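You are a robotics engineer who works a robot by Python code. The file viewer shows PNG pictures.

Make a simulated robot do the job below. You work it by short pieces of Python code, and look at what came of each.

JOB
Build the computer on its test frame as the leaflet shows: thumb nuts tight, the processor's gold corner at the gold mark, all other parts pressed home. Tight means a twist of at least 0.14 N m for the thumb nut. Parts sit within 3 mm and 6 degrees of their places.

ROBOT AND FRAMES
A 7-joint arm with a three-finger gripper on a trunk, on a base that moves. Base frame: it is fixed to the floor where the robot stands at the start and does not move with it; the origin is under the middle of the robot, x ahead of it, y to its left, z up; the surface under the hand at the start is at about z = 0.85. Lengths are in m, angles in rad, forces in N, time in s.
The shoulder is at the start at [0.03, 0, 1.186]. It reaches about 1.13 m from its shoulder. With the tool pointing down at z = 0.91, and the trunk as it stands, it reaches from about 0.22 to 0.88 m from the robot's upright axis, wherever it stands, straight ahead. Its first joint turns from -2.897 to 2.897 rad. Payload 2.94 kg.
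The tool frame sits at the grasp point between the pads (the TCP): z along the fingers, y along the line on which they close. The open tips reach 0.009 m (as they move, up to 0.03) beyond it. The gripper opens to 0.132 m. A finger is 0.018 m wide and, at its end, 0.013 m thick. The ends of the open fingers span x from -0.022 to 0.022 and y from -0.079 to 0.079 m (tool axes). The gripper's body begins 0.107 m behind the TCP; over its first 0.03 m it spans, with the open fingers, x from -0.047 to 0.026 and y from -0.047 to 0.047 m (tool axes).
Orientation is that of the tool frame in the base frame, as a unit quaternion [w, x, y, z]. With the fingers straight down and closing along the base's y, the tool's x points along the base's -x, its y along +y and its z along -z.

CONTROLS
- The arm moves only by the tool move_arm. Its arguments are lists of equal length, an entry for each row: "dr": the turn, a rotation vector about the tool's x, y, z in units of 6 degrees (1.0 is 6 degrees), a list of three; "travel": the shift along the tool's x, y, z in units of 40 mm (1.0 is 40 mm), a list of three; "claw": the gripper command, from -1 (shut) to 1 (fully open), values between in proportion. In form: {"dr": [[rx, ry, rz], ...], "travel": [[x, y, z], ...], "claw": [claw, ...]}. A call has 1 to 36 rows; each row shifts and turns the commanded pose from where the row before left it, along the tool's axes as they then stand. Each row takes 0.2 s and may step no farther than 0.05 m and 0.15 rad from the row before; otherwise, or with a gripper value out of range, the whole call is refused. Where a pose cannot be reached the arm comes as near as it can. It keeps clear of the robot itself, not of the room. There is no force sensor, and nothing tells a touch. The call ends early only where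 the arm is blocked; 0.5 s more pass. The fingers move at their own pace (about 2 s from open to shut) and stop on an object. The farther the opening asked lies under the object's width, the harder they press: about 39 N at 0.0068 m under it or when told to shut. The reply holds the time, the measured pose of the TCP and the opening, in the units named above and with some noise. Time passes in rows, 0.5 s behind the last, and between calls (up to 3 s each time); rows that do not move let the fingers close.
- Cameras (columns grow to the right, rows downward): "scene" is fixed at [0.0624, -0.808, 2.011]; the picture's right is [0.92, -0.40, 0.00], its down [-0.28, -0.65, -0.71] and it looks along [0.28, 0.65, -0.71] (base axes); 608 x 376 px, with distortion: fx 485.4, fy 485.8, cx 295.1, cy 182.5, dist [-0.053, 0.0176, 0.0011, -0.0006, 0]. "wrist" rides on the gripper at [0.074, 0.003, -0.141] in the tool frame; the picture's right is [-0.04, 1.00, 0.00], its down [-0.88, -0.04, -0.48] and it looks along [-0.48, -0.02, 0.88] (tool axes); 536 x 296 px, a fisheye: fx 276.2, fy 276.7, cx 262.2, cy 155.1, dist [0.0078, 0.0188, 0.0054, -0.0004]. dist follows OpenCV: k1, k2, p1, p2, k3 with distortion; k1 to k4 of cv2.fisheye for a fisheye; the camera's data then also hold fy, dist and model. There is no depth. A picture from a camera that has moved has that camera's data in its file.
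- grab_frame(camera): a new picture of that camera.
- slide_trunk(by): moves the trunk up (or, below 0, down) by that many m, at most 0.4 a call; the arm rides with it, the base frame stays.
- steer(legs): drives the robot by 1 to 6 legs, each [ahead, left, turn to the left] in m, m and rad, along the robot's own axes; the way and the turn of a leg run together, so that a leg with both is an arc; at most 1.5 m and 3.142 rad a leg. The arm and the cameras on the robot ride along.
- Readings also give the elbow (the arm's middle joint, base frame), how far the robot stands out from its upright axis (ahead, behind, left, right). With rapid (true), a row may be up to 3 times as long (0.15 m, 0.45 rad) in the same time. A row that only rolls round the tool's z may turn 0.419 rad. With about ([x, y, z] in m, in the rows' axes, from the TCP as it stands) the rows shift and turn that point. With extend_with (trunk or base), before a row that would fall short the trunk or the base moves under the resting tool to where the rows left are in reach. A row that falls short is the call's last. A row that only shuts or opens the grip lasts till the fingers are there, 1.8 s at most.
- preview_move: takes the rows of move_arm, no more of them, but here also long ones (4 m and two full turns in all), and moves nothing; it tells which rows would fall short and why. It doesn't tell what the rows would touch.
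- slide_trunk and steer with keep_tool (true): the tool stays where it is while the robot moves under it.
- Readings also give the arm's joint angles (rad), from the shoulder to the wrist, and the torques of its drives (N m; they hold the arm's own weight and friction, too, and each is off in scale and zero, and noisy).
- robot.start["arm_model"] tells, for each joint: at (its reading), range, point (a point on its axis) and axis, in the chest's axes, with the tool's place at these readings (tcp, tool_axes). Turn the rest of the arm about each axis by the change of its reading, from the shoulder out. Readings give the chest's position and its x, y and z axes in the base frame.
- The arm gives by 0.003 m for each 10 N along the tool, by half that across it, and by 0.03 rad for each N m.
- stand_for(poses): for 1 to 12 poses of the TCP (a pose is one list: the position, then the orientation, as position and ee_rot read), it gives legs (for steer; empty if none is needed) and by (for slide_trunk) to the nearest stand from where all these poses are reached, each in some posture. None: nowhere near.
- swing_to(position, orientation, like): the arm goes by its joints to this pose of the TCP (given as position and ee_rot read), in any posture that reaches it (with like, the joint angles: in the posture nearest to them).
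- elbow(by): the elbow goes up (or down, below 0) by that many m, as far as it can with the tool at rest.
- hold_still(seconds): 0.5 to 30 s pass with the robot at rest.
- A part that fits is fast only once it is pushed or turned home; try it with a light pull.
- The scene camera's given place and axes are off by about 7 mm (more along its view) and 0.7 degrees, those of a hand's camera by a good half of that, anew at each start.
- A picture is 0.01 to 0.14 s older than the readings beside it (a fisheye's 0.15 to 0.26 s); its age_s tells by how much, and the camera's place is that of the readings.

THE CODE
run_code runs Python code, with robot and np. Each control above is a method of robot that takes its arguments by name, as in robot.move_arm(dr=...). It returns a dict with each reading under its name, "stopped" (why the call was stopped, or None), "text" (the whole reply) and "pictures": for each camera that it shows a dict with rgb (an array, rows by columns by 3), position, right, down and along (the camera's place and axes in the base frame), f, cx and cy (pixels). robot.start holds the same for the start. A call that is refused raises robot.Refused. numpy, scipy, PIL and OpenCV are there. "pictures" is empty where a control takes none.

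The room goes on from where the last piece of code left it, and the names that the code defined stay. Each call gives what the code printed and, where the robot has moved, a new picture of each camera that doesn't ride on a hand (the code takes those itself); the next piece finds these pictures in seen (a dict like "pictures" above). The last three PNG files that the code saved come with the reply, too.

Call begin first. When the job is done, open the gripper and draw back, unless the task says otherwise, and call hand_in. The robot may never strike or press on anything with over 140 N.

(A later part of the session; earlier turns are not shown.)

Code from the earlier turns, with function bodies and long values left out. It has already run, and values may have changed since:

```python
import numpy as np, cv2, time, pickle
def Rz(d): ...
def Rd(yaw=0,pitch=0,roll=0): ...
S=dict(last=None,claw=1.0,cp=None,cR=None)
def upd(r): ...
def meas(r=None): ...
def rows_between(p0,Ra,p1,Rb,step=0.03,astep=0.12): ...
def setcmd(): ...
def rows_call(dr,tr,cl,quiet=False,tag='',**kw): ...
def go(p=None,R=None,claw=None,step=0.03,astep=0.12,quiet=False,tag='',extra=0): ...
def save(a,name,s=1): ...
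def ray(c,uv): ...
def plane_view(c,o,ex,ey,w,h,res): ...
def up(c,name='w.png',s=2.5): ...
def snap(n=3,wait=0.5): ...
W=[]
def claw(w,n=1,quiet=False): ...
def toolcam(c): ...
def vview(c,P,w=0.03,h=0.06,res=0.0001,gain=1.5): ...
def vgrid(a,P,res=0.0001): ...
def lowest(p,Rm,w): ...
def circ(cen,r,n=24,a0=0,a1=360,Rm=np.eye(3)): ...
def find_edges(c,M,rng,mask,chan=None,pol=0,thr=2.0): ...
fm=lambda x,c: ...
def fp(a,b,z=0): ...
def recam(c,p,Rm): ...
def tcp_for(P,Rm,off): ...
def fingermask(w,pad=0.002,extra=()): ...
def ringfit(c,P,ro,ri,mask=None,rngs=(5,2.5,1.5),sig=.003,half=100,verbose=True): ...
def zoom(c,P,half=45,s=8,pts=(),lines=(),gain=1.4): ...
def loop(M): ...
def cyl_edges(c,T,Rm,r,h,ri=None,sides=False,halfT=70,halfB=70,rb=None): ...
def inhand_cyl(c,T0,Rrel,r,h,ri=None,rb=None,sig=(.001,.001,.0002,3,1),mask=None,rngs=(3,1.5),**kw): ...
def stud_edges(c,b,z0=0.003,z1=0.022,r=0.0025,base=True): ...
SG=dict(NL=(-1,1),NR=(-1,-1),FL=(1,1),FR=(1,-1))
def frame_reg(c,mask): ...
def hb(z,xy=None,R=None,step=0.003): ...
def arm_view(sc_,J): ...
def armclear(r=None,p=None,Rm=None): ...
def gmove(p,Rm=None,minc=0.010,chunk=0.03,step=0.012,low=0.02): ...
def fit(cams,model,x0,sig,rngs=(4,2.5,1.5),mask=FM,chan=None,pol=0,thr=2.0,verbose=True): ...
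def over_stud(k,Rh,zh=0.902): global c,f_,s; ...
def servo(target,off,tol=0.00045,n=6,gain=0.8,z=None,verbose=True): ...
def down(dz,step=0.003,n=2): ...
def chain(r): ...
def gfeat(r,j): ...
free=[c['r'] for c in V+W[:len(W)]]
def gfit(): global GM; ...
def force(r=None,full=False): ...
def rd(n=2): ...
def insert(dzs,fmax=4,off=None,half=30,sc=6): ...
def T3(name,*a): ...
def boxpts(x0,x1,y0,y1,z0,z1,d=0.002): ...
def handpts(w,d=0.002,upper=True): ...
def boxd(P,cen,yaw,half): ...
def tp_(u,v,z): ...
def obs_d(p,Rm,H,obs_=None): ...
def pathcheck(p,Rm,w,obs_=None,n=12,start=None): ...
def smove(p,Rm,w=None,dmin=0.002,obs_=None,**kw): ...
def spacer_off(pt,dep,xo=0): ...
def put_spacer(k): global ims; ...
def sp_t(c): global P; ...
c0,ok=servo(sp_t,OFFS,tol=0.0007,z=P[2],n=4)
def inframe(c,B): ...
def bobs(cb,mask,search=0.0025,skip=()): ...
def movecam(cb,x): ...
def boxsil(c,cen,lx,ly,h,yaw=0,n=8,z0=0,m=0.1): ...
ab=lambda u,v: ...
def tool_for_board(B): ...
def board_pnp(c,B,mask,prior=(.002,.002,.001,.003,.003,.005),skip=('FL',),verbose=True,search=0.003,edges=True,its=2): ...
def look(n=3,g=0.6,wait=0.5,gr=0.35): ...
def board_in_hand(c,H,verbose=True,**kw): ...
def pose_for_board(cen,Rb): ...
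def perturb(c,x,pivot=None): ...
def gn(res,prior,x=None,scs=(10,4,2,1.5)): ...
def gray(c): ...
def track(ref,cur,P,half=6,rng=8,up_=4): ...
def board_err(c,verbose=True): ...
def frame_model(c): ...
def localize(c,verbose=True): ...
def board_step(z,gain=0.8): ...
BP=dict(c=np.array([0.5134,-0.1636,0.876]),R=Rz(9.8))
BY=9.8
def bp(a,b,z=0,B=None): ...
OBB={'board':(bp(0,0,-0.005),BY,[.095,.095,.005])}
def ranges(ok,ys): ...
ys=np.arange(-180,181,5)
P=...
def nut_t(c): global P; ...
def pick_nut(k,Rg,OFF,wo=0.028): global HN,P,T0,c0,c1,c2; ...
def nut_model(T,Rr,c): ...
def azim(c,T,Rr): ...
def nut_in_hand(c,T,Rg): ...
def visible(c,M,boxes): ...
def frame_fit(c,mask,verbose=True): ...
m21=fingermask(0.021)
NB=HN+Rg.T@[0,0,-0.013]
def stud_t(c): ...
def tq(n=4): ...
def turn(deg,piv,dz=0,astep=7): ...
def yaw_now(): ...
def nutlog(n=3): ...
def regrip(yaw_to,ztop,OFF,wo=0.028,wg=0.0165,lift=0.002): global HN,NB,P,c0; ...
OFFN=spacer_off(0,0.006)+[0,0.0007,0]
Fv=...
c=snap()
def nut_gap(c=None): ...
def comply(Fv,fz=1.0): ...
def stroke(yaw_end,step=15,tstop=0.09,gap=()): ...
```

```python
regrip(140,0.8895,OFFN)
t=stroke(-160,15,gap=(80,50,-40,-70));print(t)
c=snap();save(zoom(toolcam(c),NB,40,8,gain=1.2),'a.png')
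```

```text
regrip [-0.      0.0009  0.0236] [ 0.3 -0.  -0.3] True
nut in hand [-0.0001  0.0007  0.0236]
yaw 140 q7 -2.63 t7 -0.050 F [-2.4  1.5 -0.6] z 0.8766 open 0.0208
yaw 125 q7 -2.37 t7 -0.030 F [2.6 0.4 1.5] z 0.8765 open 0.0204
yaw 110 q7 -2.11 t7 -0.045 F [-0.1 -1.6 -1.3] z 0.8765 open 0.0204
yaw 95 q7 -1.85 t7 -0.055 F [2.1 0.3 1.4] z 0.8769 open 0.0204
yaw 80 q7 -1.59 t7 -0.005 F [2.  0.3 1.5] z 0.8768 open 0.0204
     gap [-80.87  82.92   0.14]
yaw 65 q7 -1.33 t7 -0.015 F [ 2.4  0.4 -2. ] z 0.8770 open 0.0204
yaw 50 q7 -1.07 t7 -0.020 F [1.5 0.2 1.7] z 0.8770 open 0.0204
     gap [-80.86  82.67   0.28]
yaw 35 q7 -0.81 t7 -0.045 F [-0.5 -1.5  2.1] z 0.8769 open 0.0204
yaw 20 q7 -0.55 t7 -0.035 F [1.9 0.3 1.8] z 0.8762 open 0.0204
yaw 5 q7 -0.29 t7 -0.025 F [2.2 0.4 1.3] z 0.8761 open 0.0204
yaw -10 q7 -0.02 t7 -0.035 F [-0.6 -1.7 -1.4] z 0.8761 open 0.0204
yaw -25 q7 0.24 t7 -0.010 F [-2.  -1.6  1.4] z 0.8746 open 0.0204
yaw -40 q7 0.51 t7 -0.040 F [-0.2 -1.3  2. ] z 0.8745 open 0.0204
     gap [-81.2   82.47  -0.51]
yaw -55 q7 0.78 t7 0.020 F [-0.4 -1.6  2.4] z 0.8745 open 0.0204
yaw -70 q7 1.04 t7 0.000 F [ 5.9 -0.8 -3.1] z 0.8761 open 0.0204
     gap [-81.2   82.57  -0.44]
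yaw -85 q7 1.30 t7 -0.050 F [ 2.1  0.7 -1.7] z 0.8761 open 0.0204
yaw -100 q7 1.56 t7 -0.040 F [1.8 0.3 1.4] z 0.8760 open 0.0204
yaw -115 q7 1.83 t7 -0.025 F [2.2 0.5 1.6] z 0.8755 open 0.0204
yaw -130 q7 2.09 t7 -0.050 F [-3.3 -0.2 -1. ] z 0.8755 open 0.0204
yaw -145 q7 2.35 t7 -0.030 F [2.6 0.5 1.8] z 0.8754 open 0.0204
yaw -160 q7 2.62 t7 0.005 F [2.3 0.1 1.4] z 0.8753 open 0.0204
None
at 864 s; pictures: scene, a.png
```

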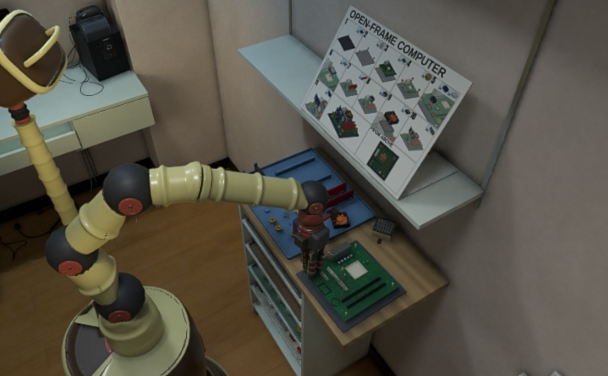

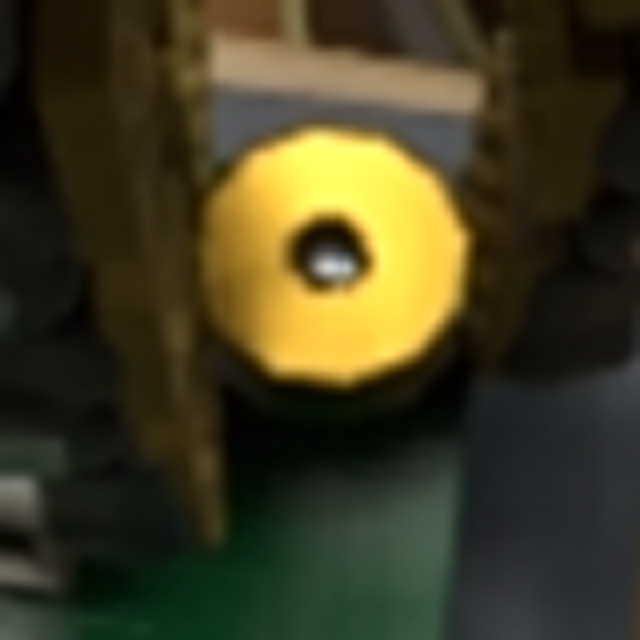

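```python
nutlog(2)
for i in range(3):
    go(S['cp']+[0,0,0.001],quiet=True);nutlog(2)
go(S['cp']+[0,0,-0.003],quiet=True);claw(0.028);go(S['cp']+[0,0,0.03],step=0.01,quiet=True)
turn(170,np.zeros(3),astep=8);claw(0.10)
def side_shot(P,yaw,pitch,back=0.03,up_=0.02):
    Rm=Rd(yaw,pitch);p=np.array(P)-Rz(yaw)@[back,0,0]+[0,0,up_]
    p[2]+=max(0,P[2]+up_-lowest(p,Rm,S['last']['opening']));gmove(p,Rm,chunk=0.2,step=0.02);look();return look(6)
Pn=bp(-.0815,.0823,0.008)
c=side_shot(Pn,25,42,0.05,0.005);B_=board_pnp(c,BP,fingermask(0.1),skip=tuple(SG),edges='NFLR');Pn=bp(-.0815,.0823,0.008,B_)
up(c,'a.png');save(vgrid(vview(c,Pn,0.05,0.06,0.00007,2)[0],Pn,0.00007),'b.png');print(B_['c']);NS=[c]
```

```text
yaw -160 q7 2.62 t7 -0.050 F [2.3 0.2 1.9] z 0.8753 open 0.0204
yaw -160 q7 2.62 t7 -0.040 F [ 2.6  0.3 -1.5] z 0.8753 open 0.0204
yaw -160 q7 2.62 t7 -0.055 F [ 3.   0.4 -5.1] z 0.8753 open 0.0204
yaw -160 q7 2.62 t7 0.015 F [ 0.9 -1.6 -8.4] z 0.8753 open 0.0204
claw 0.0280 t=870 p [ 0.4178 -0.0943  0.9122] open 0.0276  err mm [-1.6  1.4  0.8] deg [-0.24 -0.14 -0.21] 
claw 0.1000 t=878 p [ 0.4179 -0.0948  0.9426] open 0.1002  err mm [-1.5  0.9  1.2] deg [-0.15 -0.21 -0.27] 
gmove min clear 0.213   q [0.576, -0.733, 1.136, 1.695, 0.892, 0.819, -1.567] elbow [-0.1092, 0.0121, 1.2921] chest z 0.9361 shelf clear 0.321
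board d mm [-0.02  0.72 -0.48] deg [0.17 0.11 0.36] blobs 11 med 0.64
[ 0.5133 -0.1629  0.8755]
at 883 s; pictures: scene, a.png, b.png
```

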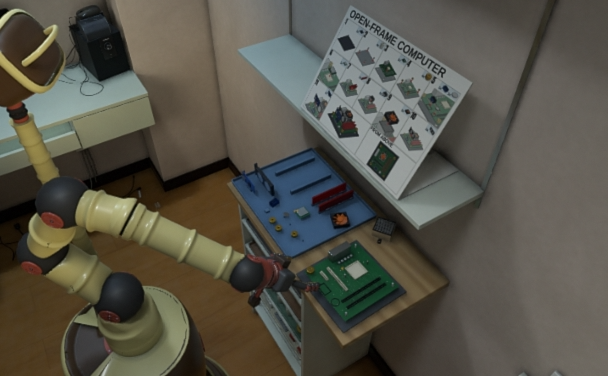

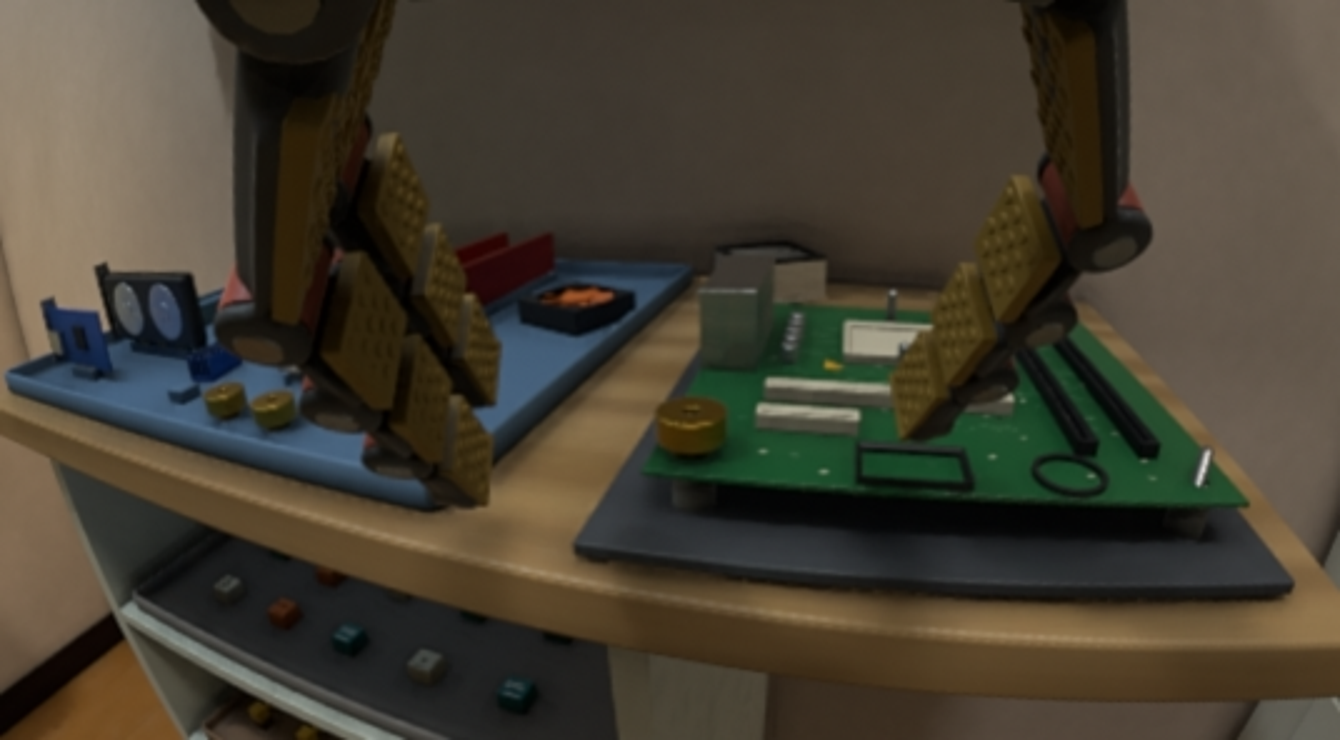

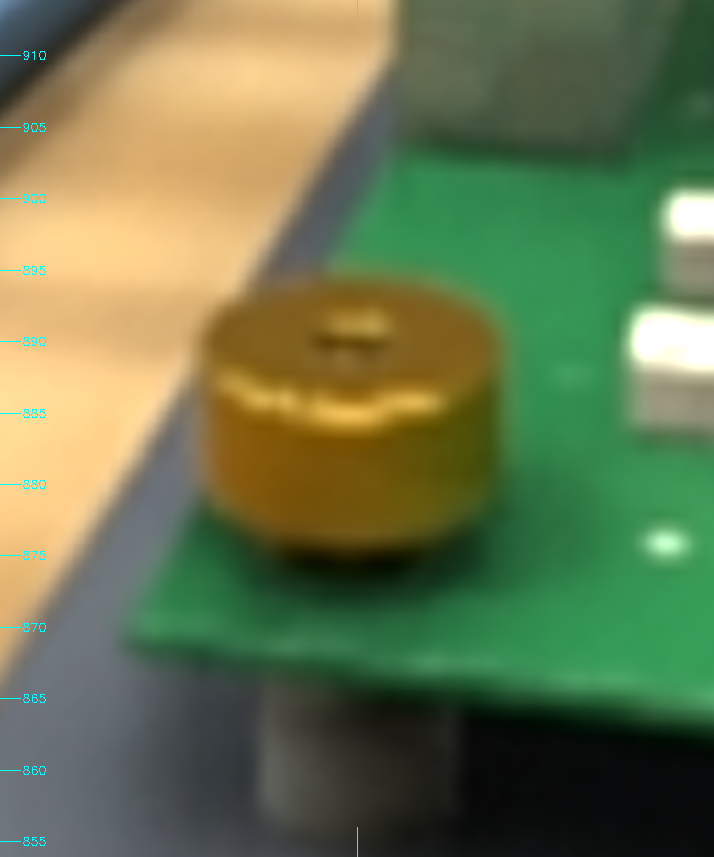

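```python
def stroke(yaw_end,step=15,tstop=0.09,verbose=False):
    log=[];Fv=force()
    while yaw_now()-yaw_end>1:
        d=comply(Fv,0.5)
        if np.linalg.norm(Fv)>4: go(S['cp']+d,quiet=True)
        turn(-min(step,yaw_now()-yaw_end),NB,dz=-0.0008*step/360);r=S['last'];Fv=force(r);t7=r['joint torques'][6];log.append(t7)
        if t7>tstop:
            t7,Fv,z=nutlog(8)
            if t7>tstop*0.8: print(log);return t7
    print('t7',log,'F',Fv.round(1))
    return None
Rm=Rd(20,0);gmove(S['cp']+[0,0,0.04],chunk=0.2,step=0.02);gmove(tcp_for([*Pn[:2],0.915],Rm,OFFN),Rm,chunk=0.4,step=0.02);claw(0.028);look()
P=np.array([*Pn[:2],0.8903]);servo(nut_t,OFFN,tol=0.001,z=0.90,verbose=False);servo(nut_t,OFFN,tol=0.001,z=0.891,verbose=False)
zt=0.8903
for i in range(4):
    regrip(140,zt,OFFN);t=stroke(-160,15);zt-=0.00067
    if t: break
```

```text
gmove min clear 0.315   q [0.574, -0.733, 1.065, 1.684, 0.834, 0.869, -1.482] elbow [-0.1223, 0.019, 1.3] chest z 0.936 shelf clear 0.315
gmove min clear 0.094   q [0.188, -0.211, 0.789, 1.363, -0.003, 1.19, -0.534] elbow [0.0165, -0.0214, 1.3208] chest z 0.9348 shelf clear 0.094
claw 0.0280 t=889 p [ 0.4173 -0.097   0.9381] open 0.0282  err mm [-1.5 -0.   0.1] deg [-0.32 -0.17 -0.08] 
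regrip [0.0001 0.0007 0.0238] [-0.5  0.2  0.1] True
nut in hand [-0.0003  0.0002  0.0238]
t7 [-0.01, -0.06, -0.08, 0.0, -0.11, -0.02, 0.0, 0.01, -0.08, -0.04, -0.06, -0.01, -0.1, -0.11, 0.0, 0.04, -0.15, 0.04, -0.04, -0.06] F [ 0.2 -2.  -1.3]
regrip [0.0002 0.0008 0.0231] [-0.  -0.  -0.2] True
nut in hand [0.0001 0.0006 0.0231]
yaw -10 q7 -0.01 t7 -0.004 F [-2.7 -1.2  1. ] z 0.8763 open 0.0204
yaw -25 q7 0.25 t7 0.053 F [-3.4 -0.9  0.8] z 0.8762 open 0.0204
yaw -40 q7 0.51 t7 0.058 F [2.3 0.5 1.7] z 0.8760 open 0.0204
t7 [0.02, 0.02, 0.07, 0.05, 0.05, -0.05, 0.08, 0.05, 0.03, 0.15, 0.11, 0.16, 0.03, 0.03, 0.06, 0.09, -0.04, 0.05, 0.03, 0.07] F [ 1.4 -1.4 -0.6]
regrip [0.0003 0.0006 0.0225] [-0.1  0.   0.2] True
nut in hand [0.0008 0.0008 0.0225]
yaw 20 q7 -0.52 t7 0.014 F [-3.5  1.   1.7] z 0.8768 open 0.0206
yaw -40 q7 0.52 t7 0.032 F [2.  0.1 1.6] z 0.8771 open 0.0206
yaw -100 q7 1.55 t7 0.040 F [ 3.2  2.6 -1.8] z 0.8765 open 0.0206
t7 [0.06, 0.02, 0.02, 0.01, 0.04, 0.0, 0.03, 0.12, 0.07, 0.01, -0.1, 0.12, 0.03, 0.07, -0.02, 0.14, 0.03, 0.03, 0.01, -0.02] F [ 7.9 -0.3  0.9]
regrip [0.0003 0.0005 0.0234] [-0.1  0.1  0.7] True
nut in hand [0.0004 0.0007 0.0234]
yaw -115 q7 1.81 t7 0.019 F [3.4 0.5 1.1] z 0.8759 open 0.0206
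t7 [0.07, 0.02, -0.03, -0.01, 0.09, 0.01, 0.05, -0.01, -0.01, -0.01, 0.02, 0.03, 0.0, 0.02, -0.02, 0.05, 0.1, -0.01, 0.09, 0.08] F [1.6 0.2 2. ]
at 1058 s; pictures: scene
```

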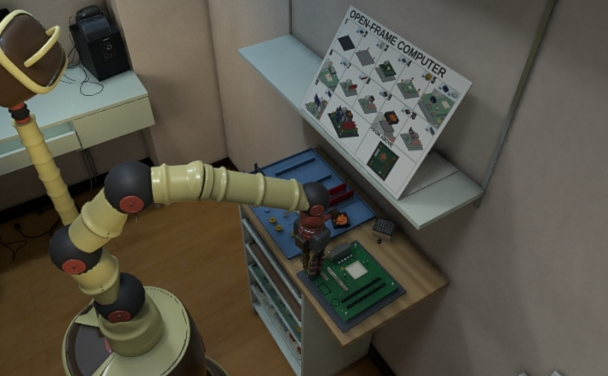

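```python
regrip(60,0.8885,OFFN)
ims=[]
for i in range(5):
    c=snap(3);ims.append(np.clip(plane_view(toolcam(c),HN,[0,-1,0],[1,0,0],0.03,0.03,0.0001)*1.5,0,255));nutlog(3);turn(-8,NB)
save(np.hstack(ims),'c.png')
claw(0.028);go(S['cp']+[0,0,0.03],step=0.01,quiet=True);claw(0.10)
Pn=bp(-.0815,.0823,0.008)
c=side_shot(Pn,25,42,0.05,0.005);B_=board_pnp(c,BP,fingermask(0.1),skip=tuple(SG),edges='NFLR');Pn=bp(-.0815,.0823,0.008,B_)
NS.append(c);print(B_['c'])
def bside(c,a,b,z=0.008,w=0.04,h=0.05,res=0.00007,mask=None):
    cb=inframe(c,board_pnp(c,BP,fingermask(c['r']['opening']) if mask is None else mask,skip=tuple(SG),edges='NFLR',verbose=False));im=vview(cb,[a,b,z],w,h,res,2)[0].copy();H_=im.shape[0]
    for zz in range(-20,70,2):
        v=int(round((H_-1)/2-(zz/1e3-z)/res));cv2.line(im,(0,v),(20,v),(0,255,255),1);cv2.putText(im,str(zz),(22,v+4),0,0.4,(0,255,255),1)
    return im
save(np.hstack([bside(c,-.0815,.0823) for c in NS]),'b.png')
```

```text
regrip [-0.0002  0.001   0.0233] [-0.4  0.1 -0. ] True
nut in hand [-0.0002  0.0005  0.0233]
yaw 60 q7 -1.25 t7 -0.020 F [ 1.8  0.5 -2.1] z 0.8748 open 0.0206
yaw 52 q7 -1.10 t7 0.090 F [-3.6 -0.4 -0.6] z 0.8762 open 0.0206
yaw 44 q7 -0.96 t7 -0.013 F [-0.3  0.5 -1.3] z 0.8769 open 0.0206
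yaw 36 q7 -0.81 t7 0.063 F [ 1.5 -0.1  1.6] z 0.8770 open 0.0206
yaw 28 q7 -0.68 t7 -0.007 F [-0.5 -1.8 -1.2] z 0.8754 open 0.0206
claw 0.0280 t=1085 p [ 0.4185 -0.0955  0.9118] open 0.0276  err mm [-0.1  1.6 -0. ] deg [ 0.17  0.05 -0.03] 
claw 0.1000 t=1087 p [ 0.4185 -0.0953  0.9425] open 0.0997  err mm [-0.1  1.8  0.7] deg [-0.08  0.13 -0.03] 
gmove min clear 0.211   q [0.572, -0.677, 1.072, 1.735, 0.909, 0.801, -1.599] elbow [-0.1008, 0.008, 1.3052] chest z 0.9407 shelf clear 0.319
board d mm [-1.25 -0.31 -0.23] deg [0.07 0.09 0.01] blobs 13 med 0.80
[ 0.5122 -0.1641  0.8758]
at 1092 s; pictures: scene, c.png, b.png
```

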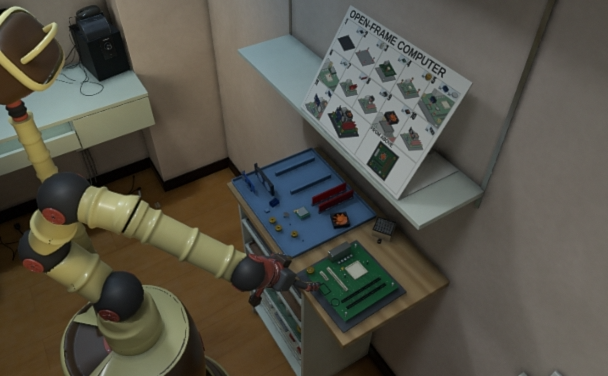

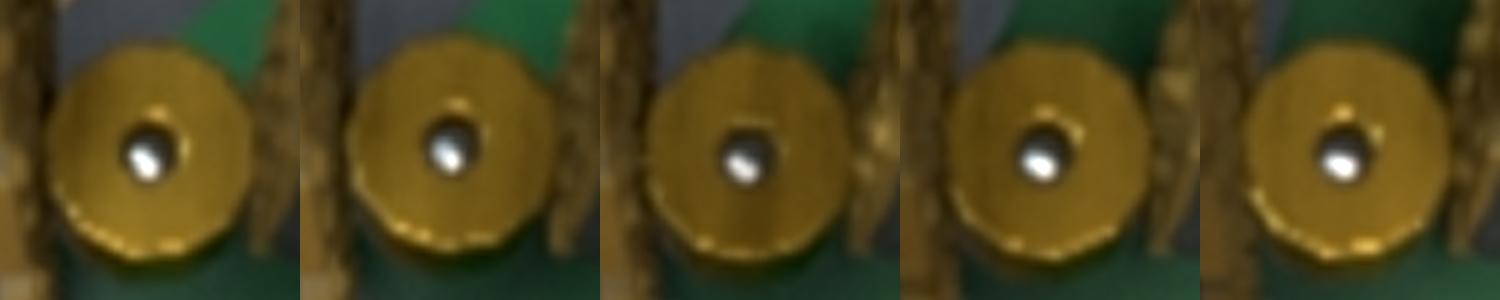

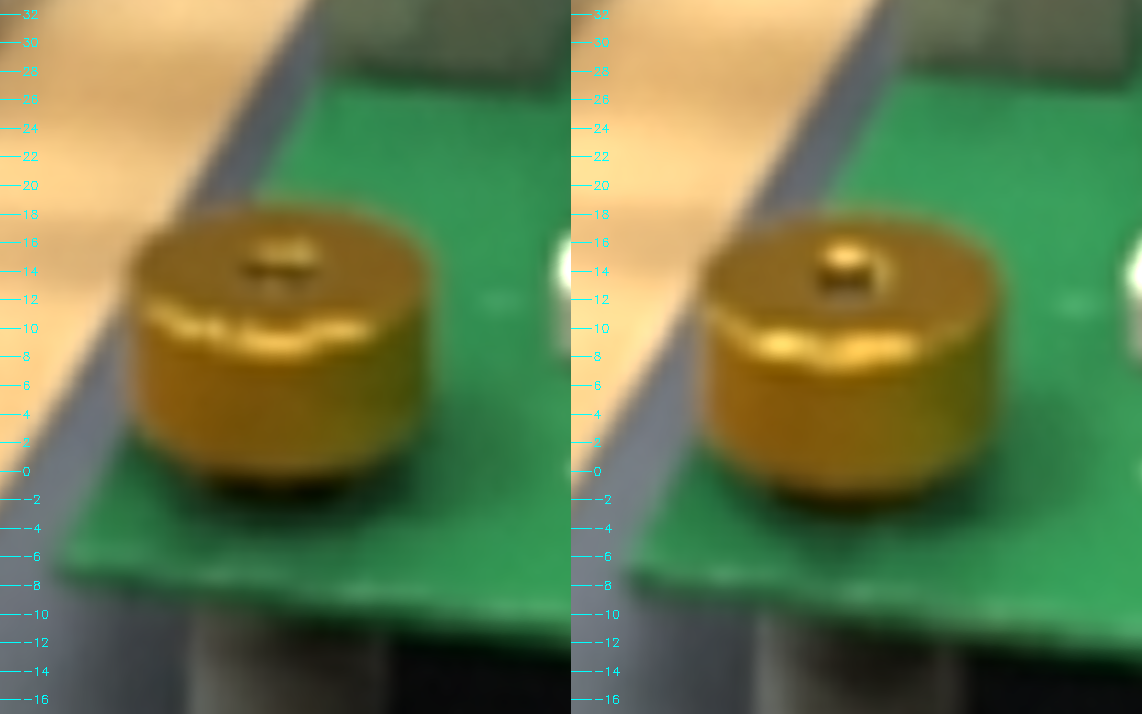

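```python
Rm=Rd(20,0);gmove(S['cp']+[0,0,0.04],chunk=0.2,step=0.02);gmove(tcp_for([*Pn[:2],0.915],Rm,OFFN),Rm,chunk=0.4,step=0.02);claw(0.028);look()
zt=0.8895
P=np.array([*bp(-.0815,.0823)[:2],zt]);servo(nut_t,OFFN,tol=0.001,z=0.90,verbose=False);servo(nut_t,OFFN,tol=0.001,z=0.891,verbose=False)
def facet(c,T=None,Rr=None):
    "angle of the nut's 12 facets in the hand (deg, mod 30)"
    tc=toolcam(c);T=HN if T is None else T;Rr=c['tR'].T@Rz(yaw_now()) if Rr is None else Rr
    an=np.r_[np.arange(-60,61,2.),np.arange(120,241,2.)][:61];M=circ(T,0.0105,61,-60,60,Rr);e,nn,ok=find_edges(tc,M,2,None,thr=1)
    d=ray(tc,e);n_=Rr[:,2];Q=tc['position']+d*(((T-tc['position'])@n_)/(d@n_))[:,None];q=(Q-T)@Rr;r=np.hypot(q[:,0],q[:,1]);th=np.arctan2(q[:,1],q[:,0])
    A=np.c_[np.ones(len(r)),np.cos(th),np.sin(th),np.cos(12*th),np.sin(12*th)][ok];x=np.linalg.lstsq(A,r[ok],rcond=None)[0]
    return round(np.degrees(np.arctan2(x[4],x[3]))/12,1),round(np.hypot(x[3],x[4])*1e3,2)
regrip(40,zt,OFFN,wg=0.0165)
t0=tq(10)[0];print('zero',t0,facet(snap(6)))
for i in range(10):
    turn(-0.4,NB,astep=0.1);a=S['last']['joint torques'][6];rs=[upd(robot.hold_still(seconds=0.5))['joint torques'][6] for j in range(6)];print(i,a,rs,round(np.mean(rs),3),S['last']['joint angles'][6],facet(snap(6)))
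```

```text
gmove min clear 0.311   q [0.571, -0.677, 1.002, 1.724, 0.848, 0.852, -1.508] elbow [-0.1155, 0.0168, 1.3139] chest z 0.9407 shelf clear 0.311
gmove min clear 0.094   q [0.19, -0.171, 0.728, 1.41, 0.002, 1.168, -0.536] elbow [0.0217, -0.0216, 1.3296] chest z 0.9381 shelf clear 0.094
claw 0.0280 t=1098 p [ 0.4177 -0.0972  0.938 ] open 0.0277  err mm [-0.5  0.4 -0. ] deg [-0.11 -0.02 -0.3 ] 
regrip [-0.0001  0.0003  0.0232] [ 0.2  0.2 -0.1] True
nut in hand [-0.0005  0.0007  0.0232]
zero -0.033999999999999996 (np.float64(4.2), np.float64(0.16))
0 0.03 [-0.07, -0.03, -0.04, -0.09, 0.02, 0.02] -0.032 -0.888 (np.float64(5.6), np.float64(0.15))
1 0.05 [0.06, 0.02, 0.07, 0.0, 0.04, 0.04] 0.038 -0.878 (np.float64(4.9), np.float64(0.14))
2 0.02 [0.06, 0.03, -0.01, -0.01, -0.07, -0.04] -0.007 -0.876 (np.float64(7.3), np.float64(0.11))
3 0.1 [0.08, 0.04, -0.07, 0.04, 0.01, -0.06] 0.007 -0.864 (np.float64(6.2), np.float64(0.11))
4 0.02 [0.13, 0.05, -0.02, -0.02, 0.08, -0.03] 0.032 -0.853 (np.float64(7.3), np.float64(0.07))
5 0.02 [0.01, -0.01, -0.04, 0.09, 0.01, 0.0] 0.01 -0.853 (np.float64(9.2), np.float64(0.09))
6 0.08 [0.11, 0.0, 0.07, 0.06, 0.02, 0.1] 0.06 -0.848 (np.float64(7.5), np.float64(0.1))
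7 0.1 [0.09, 0.04, 0.08, 0.05, -0.03, 0.05] 0.047 -0.84 (np.float64(9.9), np.float64(0.11))
8 0.08 [0.05, 0.0, 0.03, 0.01, -0.07, 0.09] 0.018 -0.829 (np.float64(9.3), np.float64(0.12))
9 0.08 [0.07, 0.0, 0.02, -0.04, 0.03, 0.03] 0.018 -0.831 (np.float64(8.9), np.float64(0.16))
at 1161 s; pictures: scene
```

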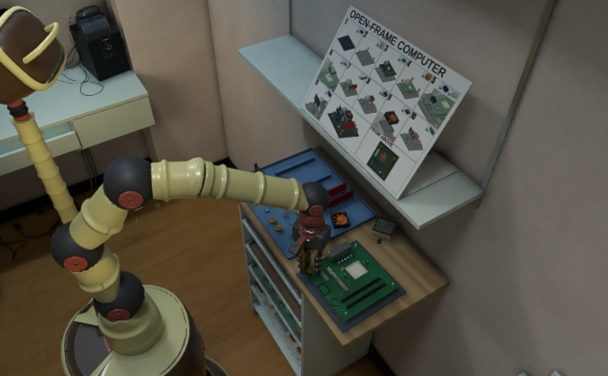

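```python
print('free t7',np.mean([r['joint torques'][6] for r in free]),np.std([r['joint torques'][6] for r in free]))
def pulses(deg,n):
    a=[];b=[];f0=facet(snap(6))[0];y0=yaw_now()
    for i in range(n):
        turn(-deg,NB,astep=8);a.append(S['last']['joint torques'][6]);b.append(upd(robot.hold_still(seconds=0.5))['joint torques'][6])
    f1=facet(snap(6))[0];print('step',deg,'first %.3f +-%.3f then %.3f'%(np.mean(a),np.std(a)/np.sqrt(n),np.mean(b)),'turned %.1f facets %.1f -> %.1f'%(y0-yaw_now(),f0,f1),a,'open',S['last']['opening'],force().round(1))
    return np.mean(a)
pulses(0.8,8);pulses(1.5,8);pulses(3,6)
claw(0.008);c=snap();HN=nut_in_hand(c,HN,c['tR']);NB=HN+c['tR'].T@[0,0,-0.013]
pulses(0.8,8);pulses(1.5,8)
```

```text
free t7 -0.01285714285714286 0.044201148136656356
step 0.8 first 0.004 +-0.019 then 0.054 turned 6.4 facets 8.5 -> -13.4 [-0.01, 0.08, -0.03, 0.09, -0.02, 0.01, -0.01, -0.08] open 0.0205 [ 4.4 -2.1  0.8]
step 1.5 first 0.023 +-0.020 then 0.061 turned 12.0 facets -12.9 -> -3.9 [0.01, -0.03, 0.03, 0.11, 0.02, -0.06, 0.11, -0.01] open 0.0205 [ 1.   0.  -1.5]
step 3 first 0.070 +-0.027 then 0.060 turned 18.0 facets -5.7 -> 12.1 [0.02, 0.13, 0.03, 0.07, 0.18, -0.01] open 0.0205 [-3.  -0.9 -1.1]
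claw 0.0080 t=1186 p [ 0.4179 -0.0958  0.9128] open 0.0205  err mm [0.2 0.6 0.1] deg [0.06 0.03 0.06] 
nut in hand [-0.      0.0004  0.0232]
step 0.8 first 0.104 +-0.015 then 0.101 turned 6.4 facets 12.0 -> 11.9 [0.1, 0.07, 0.07, 0.15, 0.13, 0.18, 0.08, 0.05] open 0.0205 [-0.8 -1.9 -1.2]
step 1.5 first 0.131 +-0.014 then 0.090 turned 12.0 facets 13.1 -> -0.1 [0.13, 0.08, 0.11, 0.11, 0.13, 0.21, 0.18, 0.1] open 0.0205 [-0.5 -1.5 -1.3]
at 1203 s; pictures: scene
```

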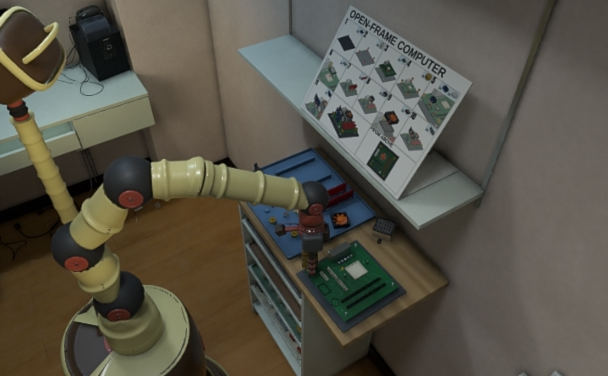

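```python
zt=0.8893
for k in('NL','NR'):
    Pk=bp(SG[k][0]*.082,SG[k][1]*.082,0.0133)
    for dep in(0.009,0.0115): print(k,dep,ranges([obs_d(tcp_for(Pk,Rd(y,0),spacer_off(0,dep)),Rd(y,0),handpts(0.026,0.003),OBB)[0]>0.0008 for y in ys],ys))
print(yaw_now())
```

```text
NL 0.009 [(-180, -180), (-145, -95), (-60, 180)]
NL 0.0115 [(-180, -180), (-130, -115), (-60, 35), (55, 70), (85, 180)]
NR 0.009 [(-180, -120), (30, 100), (180, 180)]
NR 0.0115 [(-180, -120), (30, 100), (180, 180)]
-18.68822347527457
at 1203 s; pictures: none, as the robot has not moved
```

```python
OFFD=spacer_off(0,0.0105)+[0,0.0005,0]
regrip(30,zt,OFFD,wo=0.027,wg=0.008,lift=0.001)
print(tq(6)[0])
pulses(0.8,8);pulses(1.5,8);pulses(1.5,8)
c=snap();save(zoom(toolcam(c),NB,50,8,gain=1.8),'a.png')
```

```text
regrip [-0.0001  0.0008  0.019 ] [-0.7  0.1 -0.1] True
nut in hand [-0.      0.0007  0.019 ]
-0.028333333333333332
step 0.8 first 0.135 +-0.017 then 0.079 turned 6.4 facets 4.4 -> 9.8 [0.14, 0.12, 0.2, 0.11, 0.12, 0.21, 0.05, 0.13] open 0.0207 [-1.  -1.6  2.3]
step 1.5 first 0.110 +-0.011 then 0.096 turned 12.0 facets 9.7 -> -14.7 [0.09, 0.1, 0.1, 0.13, 0.16, 0.14, 0.05, 0.11] open 0.02 [-0.6 -1.4 -1.1]
step 1.5 first 0.145 +-0.011 then 0.094 turned 12.0 facets 14.7 -> -10.3 [0.16, 0.09, 0.16, 0.12, 0.11, 0.18, 0.16, 0.18] open 0.0203 [ 0.1 -2.1 -1.3]
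at 1243 s; pictures: scene, a.png
```

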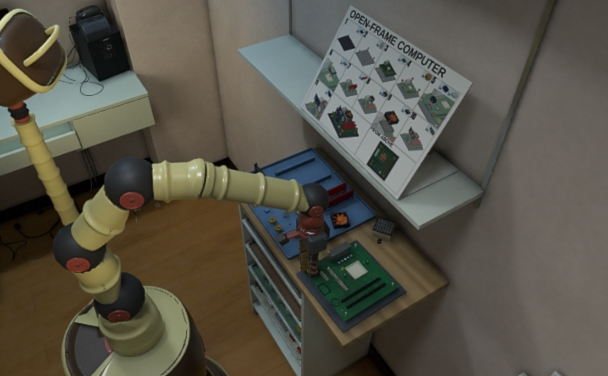

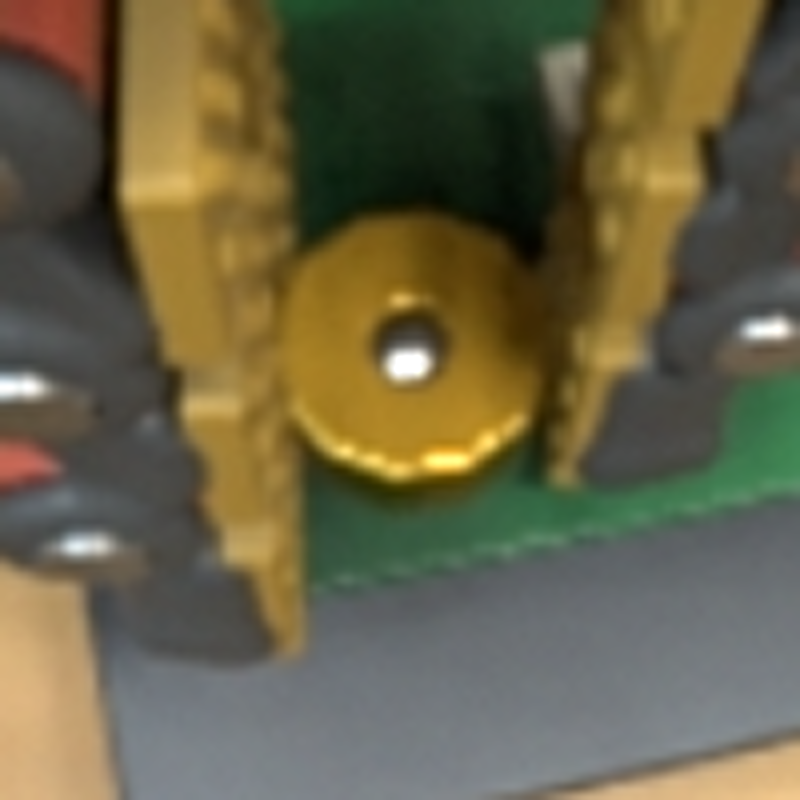

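```python
claw(0.0)
pulses(3,6);pulses(6,4)
regrip(30,zt,OFFD,wo=0.027,wg=0.0,lift=0.001)
pulses(15,4)
```

```text
claw 0.0000 t=1244 p [ 0.418  -0.0963  0.9085] open 0.0203  err mm [-0.   0.1  0.2] deg [0.33 0.08 0.1 ] 
step 3 first 0.115 +-0.023 then 0.105 turned 18.0 facets -11.4 -> 2.5 [0.2, 0.15, 0.05, 0.11, 0.04, 0.14] open 0.0203 [-4.1 -0.3  0.4]
step 6 first 0.265 +-0.010 then 0.133 turned 24.0 facets 5.4 -> 4.8 [0.23, 0.28, 0.27, 0.28] open 0.0203 [-2.1  1.8 -1. ]
regrip [0.0003 0.0004 0.019 ] [-0.2 -0.   0.1] True
nut in hand [0.0002 0.0008 0.019 ]
step 15 first 0.058 +-0.073 then 0.087 turned 60.0 facets -1.8 -> 12.8 [0.1, 0.14, -0.19, 0.18] open 0.0206 [ 0.5 -2.  -1.7]
at 1270 s; pictures: scene
```

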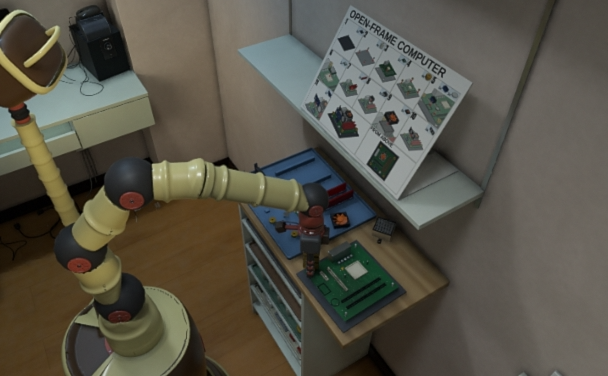

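```python
def pulse_log(deg,n,astep=8,quiet=False):
    f0=facet(snap(5))[0];out=[]
    for i in range(n):
        turn(-deg,NB,astep=astep);a=S['last']['joint torques'][6];c=snap(5);b=c['r']['joint torques'][6];f1,am=facet(c)
        sl=(f1-f0+10)%30-10;f0=f1;out.append((a,sl))
        if not quiet: print('yaw %.0f t7 %.2f %.2f slip %.1f facet %.1f (%.2f) open %.4f'%(yaw_now(),a,b,sl,f1,am,c['r']['opening']),force(c['r']).round(1))
    return np.array(out)
regrip(32,zt,OFFD,wo=0.027,wg=0.0,lift=0.001)
o_=pulse_log(6,14);print(o_.mean(0))
```

```text
regrip [-0.      0.0001  0.0194] [-0.2  0.1 -0.1] True
nut in hand [-0.0003  0.0003  0.0194]
yaw 26 t7 0.17 0.18 slip 7.6 facet -11.0 (0.14) open 0.0206 [-2.4 -0.5  2.4]
yaw 20 t7 0.17 0.26 slip 3.5 facet -7.5 (0.11) open 0.0206 [-0.4 -2.1 -0.8]
yaw 14 t7 0.06 0.26 slip 8.7 facet 1.2 (0.03) open 0.0206 [-0.3 -1.8 -1. ]
yaw 8 t7 0.09 0.10 slip 6.7 facet 7.9 (0.10) open 0.0201 [-1.  -1.6 -1.3]
yaw 2 t7 0.16 0.14 slip 5.6 facet 13.5 (0.12) open 0.0207 [-3.8 -0.9 -0.5]
yaw -4 t7 0.16 0.15 slip 3.6 facet -12.9 (0.12) open 0.0207 [-4.6 -0.7 -0.8]
yaw -10 t7 0.24 0.29 slip 2.3 facet -10.6 (0.12) open 0.0202 [-5.5 -0.1  1.8]
yaw -16 t7 -0.16 -0.04 slip 11.9 facet 1.3 (0.08) open 0.0205 [-5.1 -0.4  1.7]
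yaw -22 t7 0.09 0.17 slip 6.0 facet 7.3 (0.11) open 0.0205 [-1.5 -1.5  0. ]
yaw -28 t7 0.07 0.15 slip 4.7 facet 12.0 (0.12) open 0.0205 [-2.3 -1.4  1.1]
yaw -34 t7 0.05 0.21 slip 10.2 facet -7.8 (0.06) open 0.0200 [-4.7 -0.3 -0.6]
yaw -40 t7 0.19 0.20 slip 4.9 facet -2.9 (0.14) open 0.0200 [-5.2 -0.3  1.9]
yaw -46 t7 0.16 0.18 slip 1.0 facet -1.9 (0.20) open 0.0204 [-5.  -0.5  1.2]
yaw -52 t7 0.08 0.18 slip 6.0 facet 4.1 (0.06) open 0.0204 [-4.8  0.1  1.5]
[0.1093 5.9071]
at 1293 s; pictures: scene
```

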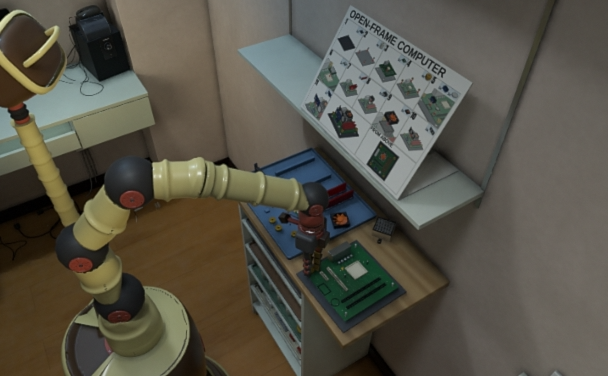

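```python
go(S['cp']+[0,0,0.0005],quiet=True);claw(0.028);look(1);go(S['cp']+[0,0,0.05],step=0.01,quiet=True)
OBB['nutNL']=(bp(-.082,.082,.0067),BY,[.0105,.0105,.0067])
Rg=Rd(30,0);OFFN=spacer_off(0,0.0062)+[0,0.0005,0]
pick_nut('n3',Rg,OFFN)
NB=HN+Rg.T@[0,0,-0.013]
Rp=Rd(60,0);k='NR';a,b=SG[k]
gmove(S['cp']+[0,0,0.055],chunk=0.2,step=0.02)
gmove(tcp_for(fp(a*.082,b*.082,0.068),Rp,NB),Rp,chunk=0.3,step=0.025);look();c=look()
s=stud_t(c);print(s)
save(zoom(c,[*s[:2],0.885],40,10,pts=[[*s[:2],0.876],[*s[:2],0.887]],gain=1.8),'c.png')
```

```text
claw 0.0280 t=1295 p [ 0.4178 -0.0946  0.9097] open 0.0281  err mm [-0.1  1.6  0.5] deg [-0.2   0.06 -0.11] 
gmove min clear 0.054   q [-0.11, -0.082, 0.602, 1.435, 0.002, 1.183, -0.419] elbow [0.0371, 0.0151, 1.3355] chest z 0.9402 shelf clear 0.054
fingers 14.9 mm from peg2; gmove min clear 0.061   q [-0.11, -0.07, 0.649, 1.471, 0.002, 1.089, -0.419] elbow [0.0529, 0.0161, 1.3294] chest z 0.9402 shelf clear 0.061
  servo d [-0.26 -0.01 -1.47]
  servo d [-0.2  -0.39 -0.54]
  servo d [-0.4 -0.6 -4.6]
  servo d [ 0.16  0.89 -0.87]
  servo d [ 0.13 -0.37 -0.34]
[0.0001 0.0001 0.0231] [-0.3626 -0.0242 -0.0904]
claw 0.0165 t=1310 p [0.4383 0.0594 0.8897] open 0.0208  err mm [ 0.2 -0.3 -0.6] deg [-0.11 -0.05 -0.03] 
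[-0.6884 -0.2144 -0.2245] 0.0208
nut in hand [-0.0001  0.0001  0.0231]
nut in hand [0.0006 0.0009 0.0231]
nut in hand [0.0006 0.0009 0.0231]
gmove min clear 0.052   q [-0.11, -0.077, 0.585, 1.433, 0.0, 1.201, -0.415] elbow [0.0356, 0.014, 1.341] chest z 0.9402 shelf clear 0.052
gmove min clear 0.071   q [0.449, 0.098, 0.517, 1.276, 0.0, 1.246, -1.492] elbow [0.0768, -0.0806, 1.3265] chest z 0.9399 shelf clear 0.083
   frame-board [-0.7  0.3] dz -1.4[ 0.4461 -0.2583  0.8658]
at 1319 s; pictures: scene, a.png, c.png
```

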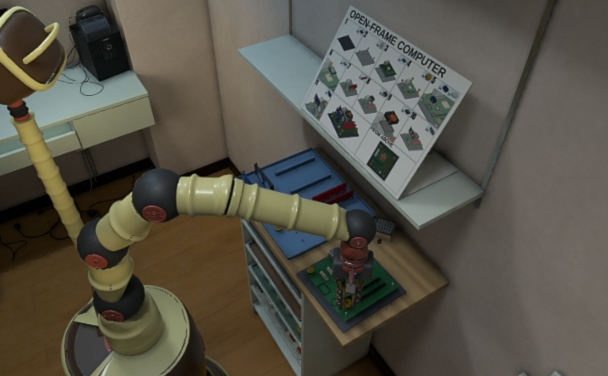

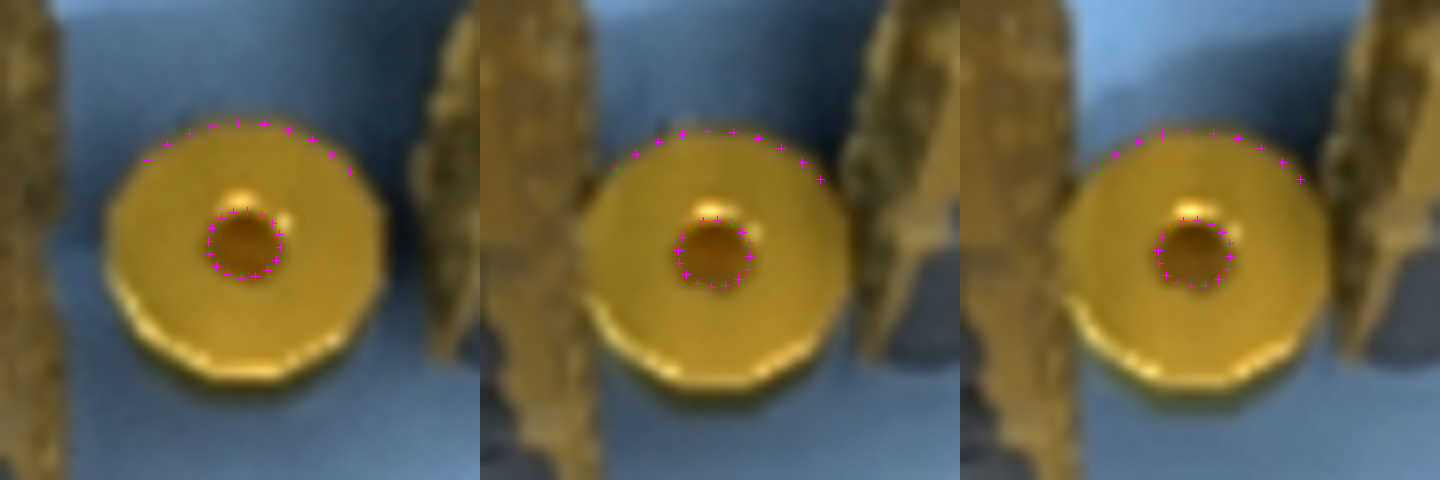

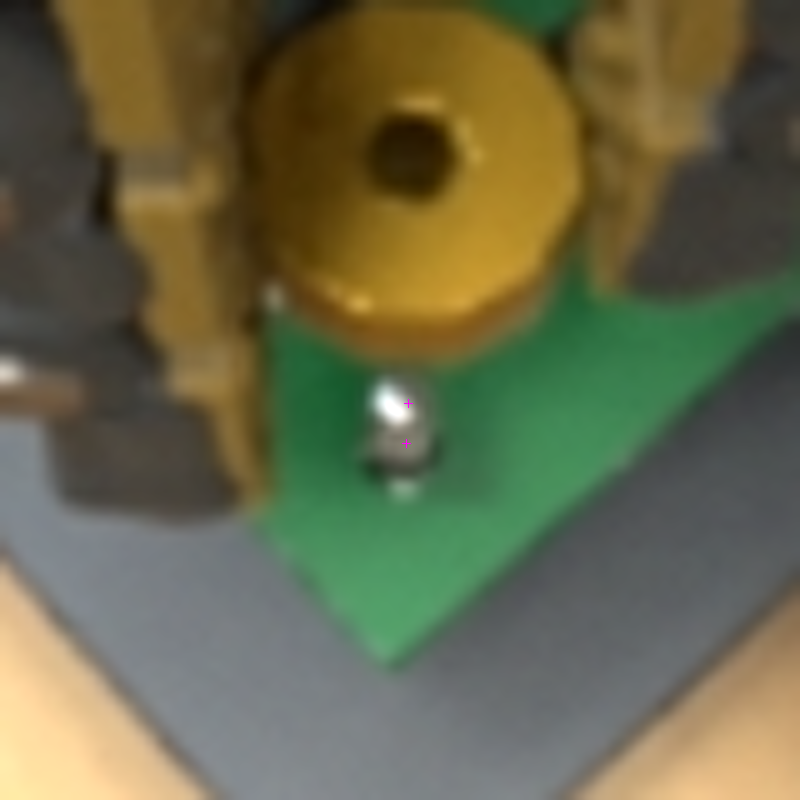

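```python
gmove(tcp_for([*s[:2],0.894],Rp,NB),Rp,step=0.008)
c,ok=servo(stud_t,NB,z=0.8905,tol=0.0004)
ims=[]
insert((0.002,)*4+(0.0012,)*6,fmax=3,off=NB,sc=3);save(np.hstack(ims),'a.png')
zc=(W[-1]['tp']+W[-1]['tR']@NB)[2];print(zc);assert zc<0.8815
def stroke(yaw_end,step=40,fz=1.0):
    log=[];Fv=force();y0=yaw_now()
    while yaw_now()-yaw_end>1:
        if np.linalg.norm(Fv-[0,0,fz])>3.2: go(S['cp']+comply(Fv,fz),quiet=True)
        d=min(step,yaw_now()-yaw_end);turn(-d,NB,dz=-0.0008*d/360);r=S['last'];Fv=force(r);log.append(r['joint torques'][6])
    print('turned %.0f t7'%(y0-yaw_now()),log,'mean %.3f'%np.mean(log),'F',Fv.round(1),'z %.4f'%(meas()[0]+meas()[1]@NB)[2])
    return y0-yaw_now()
tot=stroke(-175,30,fz=3)
go(S['cp']+[0,0,0.002],quiet=True);nutlog(2);go(S['cp']+[0,0,0.001],quiet=True);nutlog(2);go(S['cp']+[0,0,-0.002],quiet=True)
```

```text
gmove min clear 0.082   q [0.45, 0.106, 0.545, 1.299, 0.002, 1.185, -1.494] elbow [0.0846, -0.0839, 1.3166] chest z 0.9399 shelf clear 0.083
   frame-board [0.1 0.6] dz -1.1  servo d [-1.11  0.58 -3.12]
   frame-board [0. 0.] dz -1.4  servo d [ 0.06  0.77 -1.08]
   frame-board [0.8 0.4] dz -0.4  servo d [ 0.04 -0.23 -0.6 ]
  err [-0.3  1.3 -0.3] F [-0.5  0.7  0.4] t7 -0.01 open 0.0208 z 0.8888
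  err [-0.8  1.1 -0.1] F [-0.3  0.2 -0. ] t7 0.02 open 0.0208 z 0.887
  err [-0.4 -0.2 -0. ] F [-0.4 -0.1 -0.4] t7 -0.08 open 0.0208 z 0.8851
  err [-1.2  0.4  0.2] F [-0.2  0.4 -0.5] t7 -0.02 open 0.0208 z 0.8833
  err [-0.3 -0.1  0.5] F [ 0.8 -0.  -0.4] t7 -0.05 open 0.0208 z 0.8824
  err [-0.2  0.3  0.1] F [-0.4  0.2 -0.2] t7 -0.04 open 0.0208 z 0.8808
  err [-0.1 -0.  -0.5] F [-1.4  0.  -1.3] t7 -0.04 open 0.0208 z 0.879
  err [-0.1 -0.   0.7] F [-1.5  1.   2. ] t7 -0.02 open 0.0208 z 0.879
  err [-0.1 -0.   1.9] F [-1.8  1.4  5.1] t7 0.0 open 0.0208 z 0.879
contact
0.879018310544391
turned 235 t7 [-0.04, -0.08, -0.08, -0.11, -0.08, -0.08, -0.08, -0.09] mean -0.080 F [ 1.1 -1.9  3.8] z 0.8783
yaw -175 q7 2.60 t7 0.000 F [-0.   0.3 -0.4] z 0.8783 open 0.0204
yaw -175 q7 2.60 t7 -0.010 F [ 2.9 -2.7 -4.1] z 0.8783 open 0.0204
at 1346 s; pictures: scene, a.png
```

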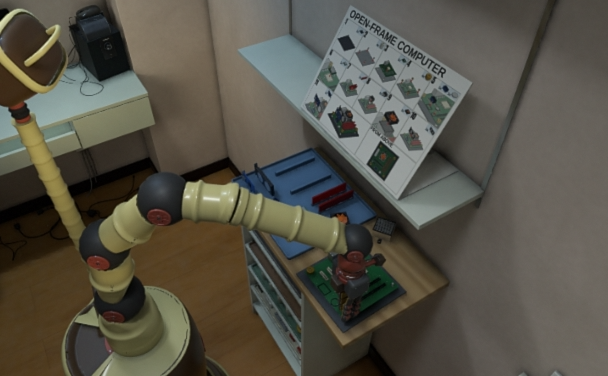

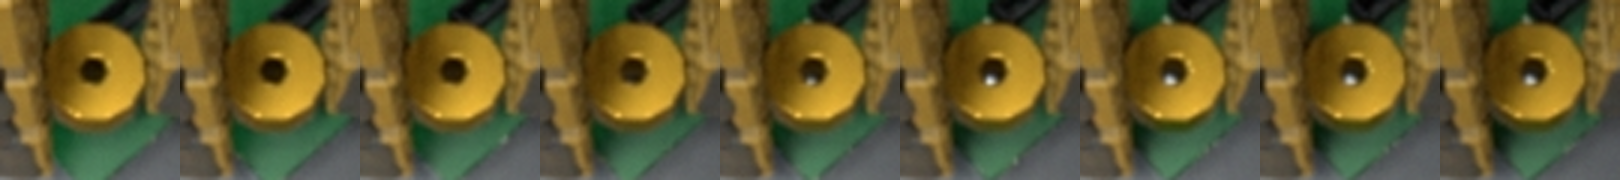

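```python
OFFN=spacer_off(0,0.0058)+[0,0.0005,0]
for i in range(5):
    zt=max(0.8893,0.8923-tot/360*0.0008)
    regrip(130,zt,OFFN,wg=0.0135);tot+=stroke(-175,38);print(tot)
```

```text
regrip [-0.0002  0.0004  0.0242] [-0.2 -0.2  0. ] True
nut in hand [-0.0004  0.0007  0.0242]
turned 305 t7 [0.01, -0.03, -0.07, -0.07, -0.13, -0.06, -0.15, -0.14, -0.07] mean -0.079 F [-1.7 -0.5  0.2] z 0.8774
540.0160455770321
regrip [-0.0004  0.0006  0.024 ] [-0.3  0.2  0.2] True
nut in hand [0.     0.0002 0.024 ]
turned 305 t7 [0.01, -0.08, 0.02, -0.03, -0.07, -0.01, -0.11, -0.12, 0.0] mean -0.043 F [-0.6  1.3 -1. ] z 0.8776
845.1798289063881
regrip [-0.0002  0.0006  0.0225] [-0.4  0.2  0.3] True
nut in hand [-0.0005  0.0005  0.0225]
turned 305 t7 [-0.08, -0.07, 0.01, 0.04, -0.11, -0.12, -0.08, -0.12, -0.08] mean -0.068 F [-1.  -1.7  0.9] z 0.8764
1150.4030316204937
regrip [0.0001 0.0005 0.024 ] [-0.6  0.1  0.5] True
nut in hand [-0.0002  0.0006  0.024 ]
turned 305 t7 [-0.13, 0.02, -0.06, -0.09, 0.02, -0.01, -0.08, -0.04, 0.01] mean -0.040 F [-2.  -0.3 -0.1] z 0.8760
1455.4953451792471
regrip [0.0003 0.0005 0.0238] [-0.4 -0.1  0.1] True
nut in hand [-0.0003  0.0008  0.0238]
turned 305 t7 [0.18, 0.05, 0.06, 0.16, 0.15, 0.12, 0.13, 0.1, 0.18] mean 0.126 F [ 2.8 -3.   0.2] z 0.8760
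1760.5162569938193
at 1495 s; pictures: scene
```

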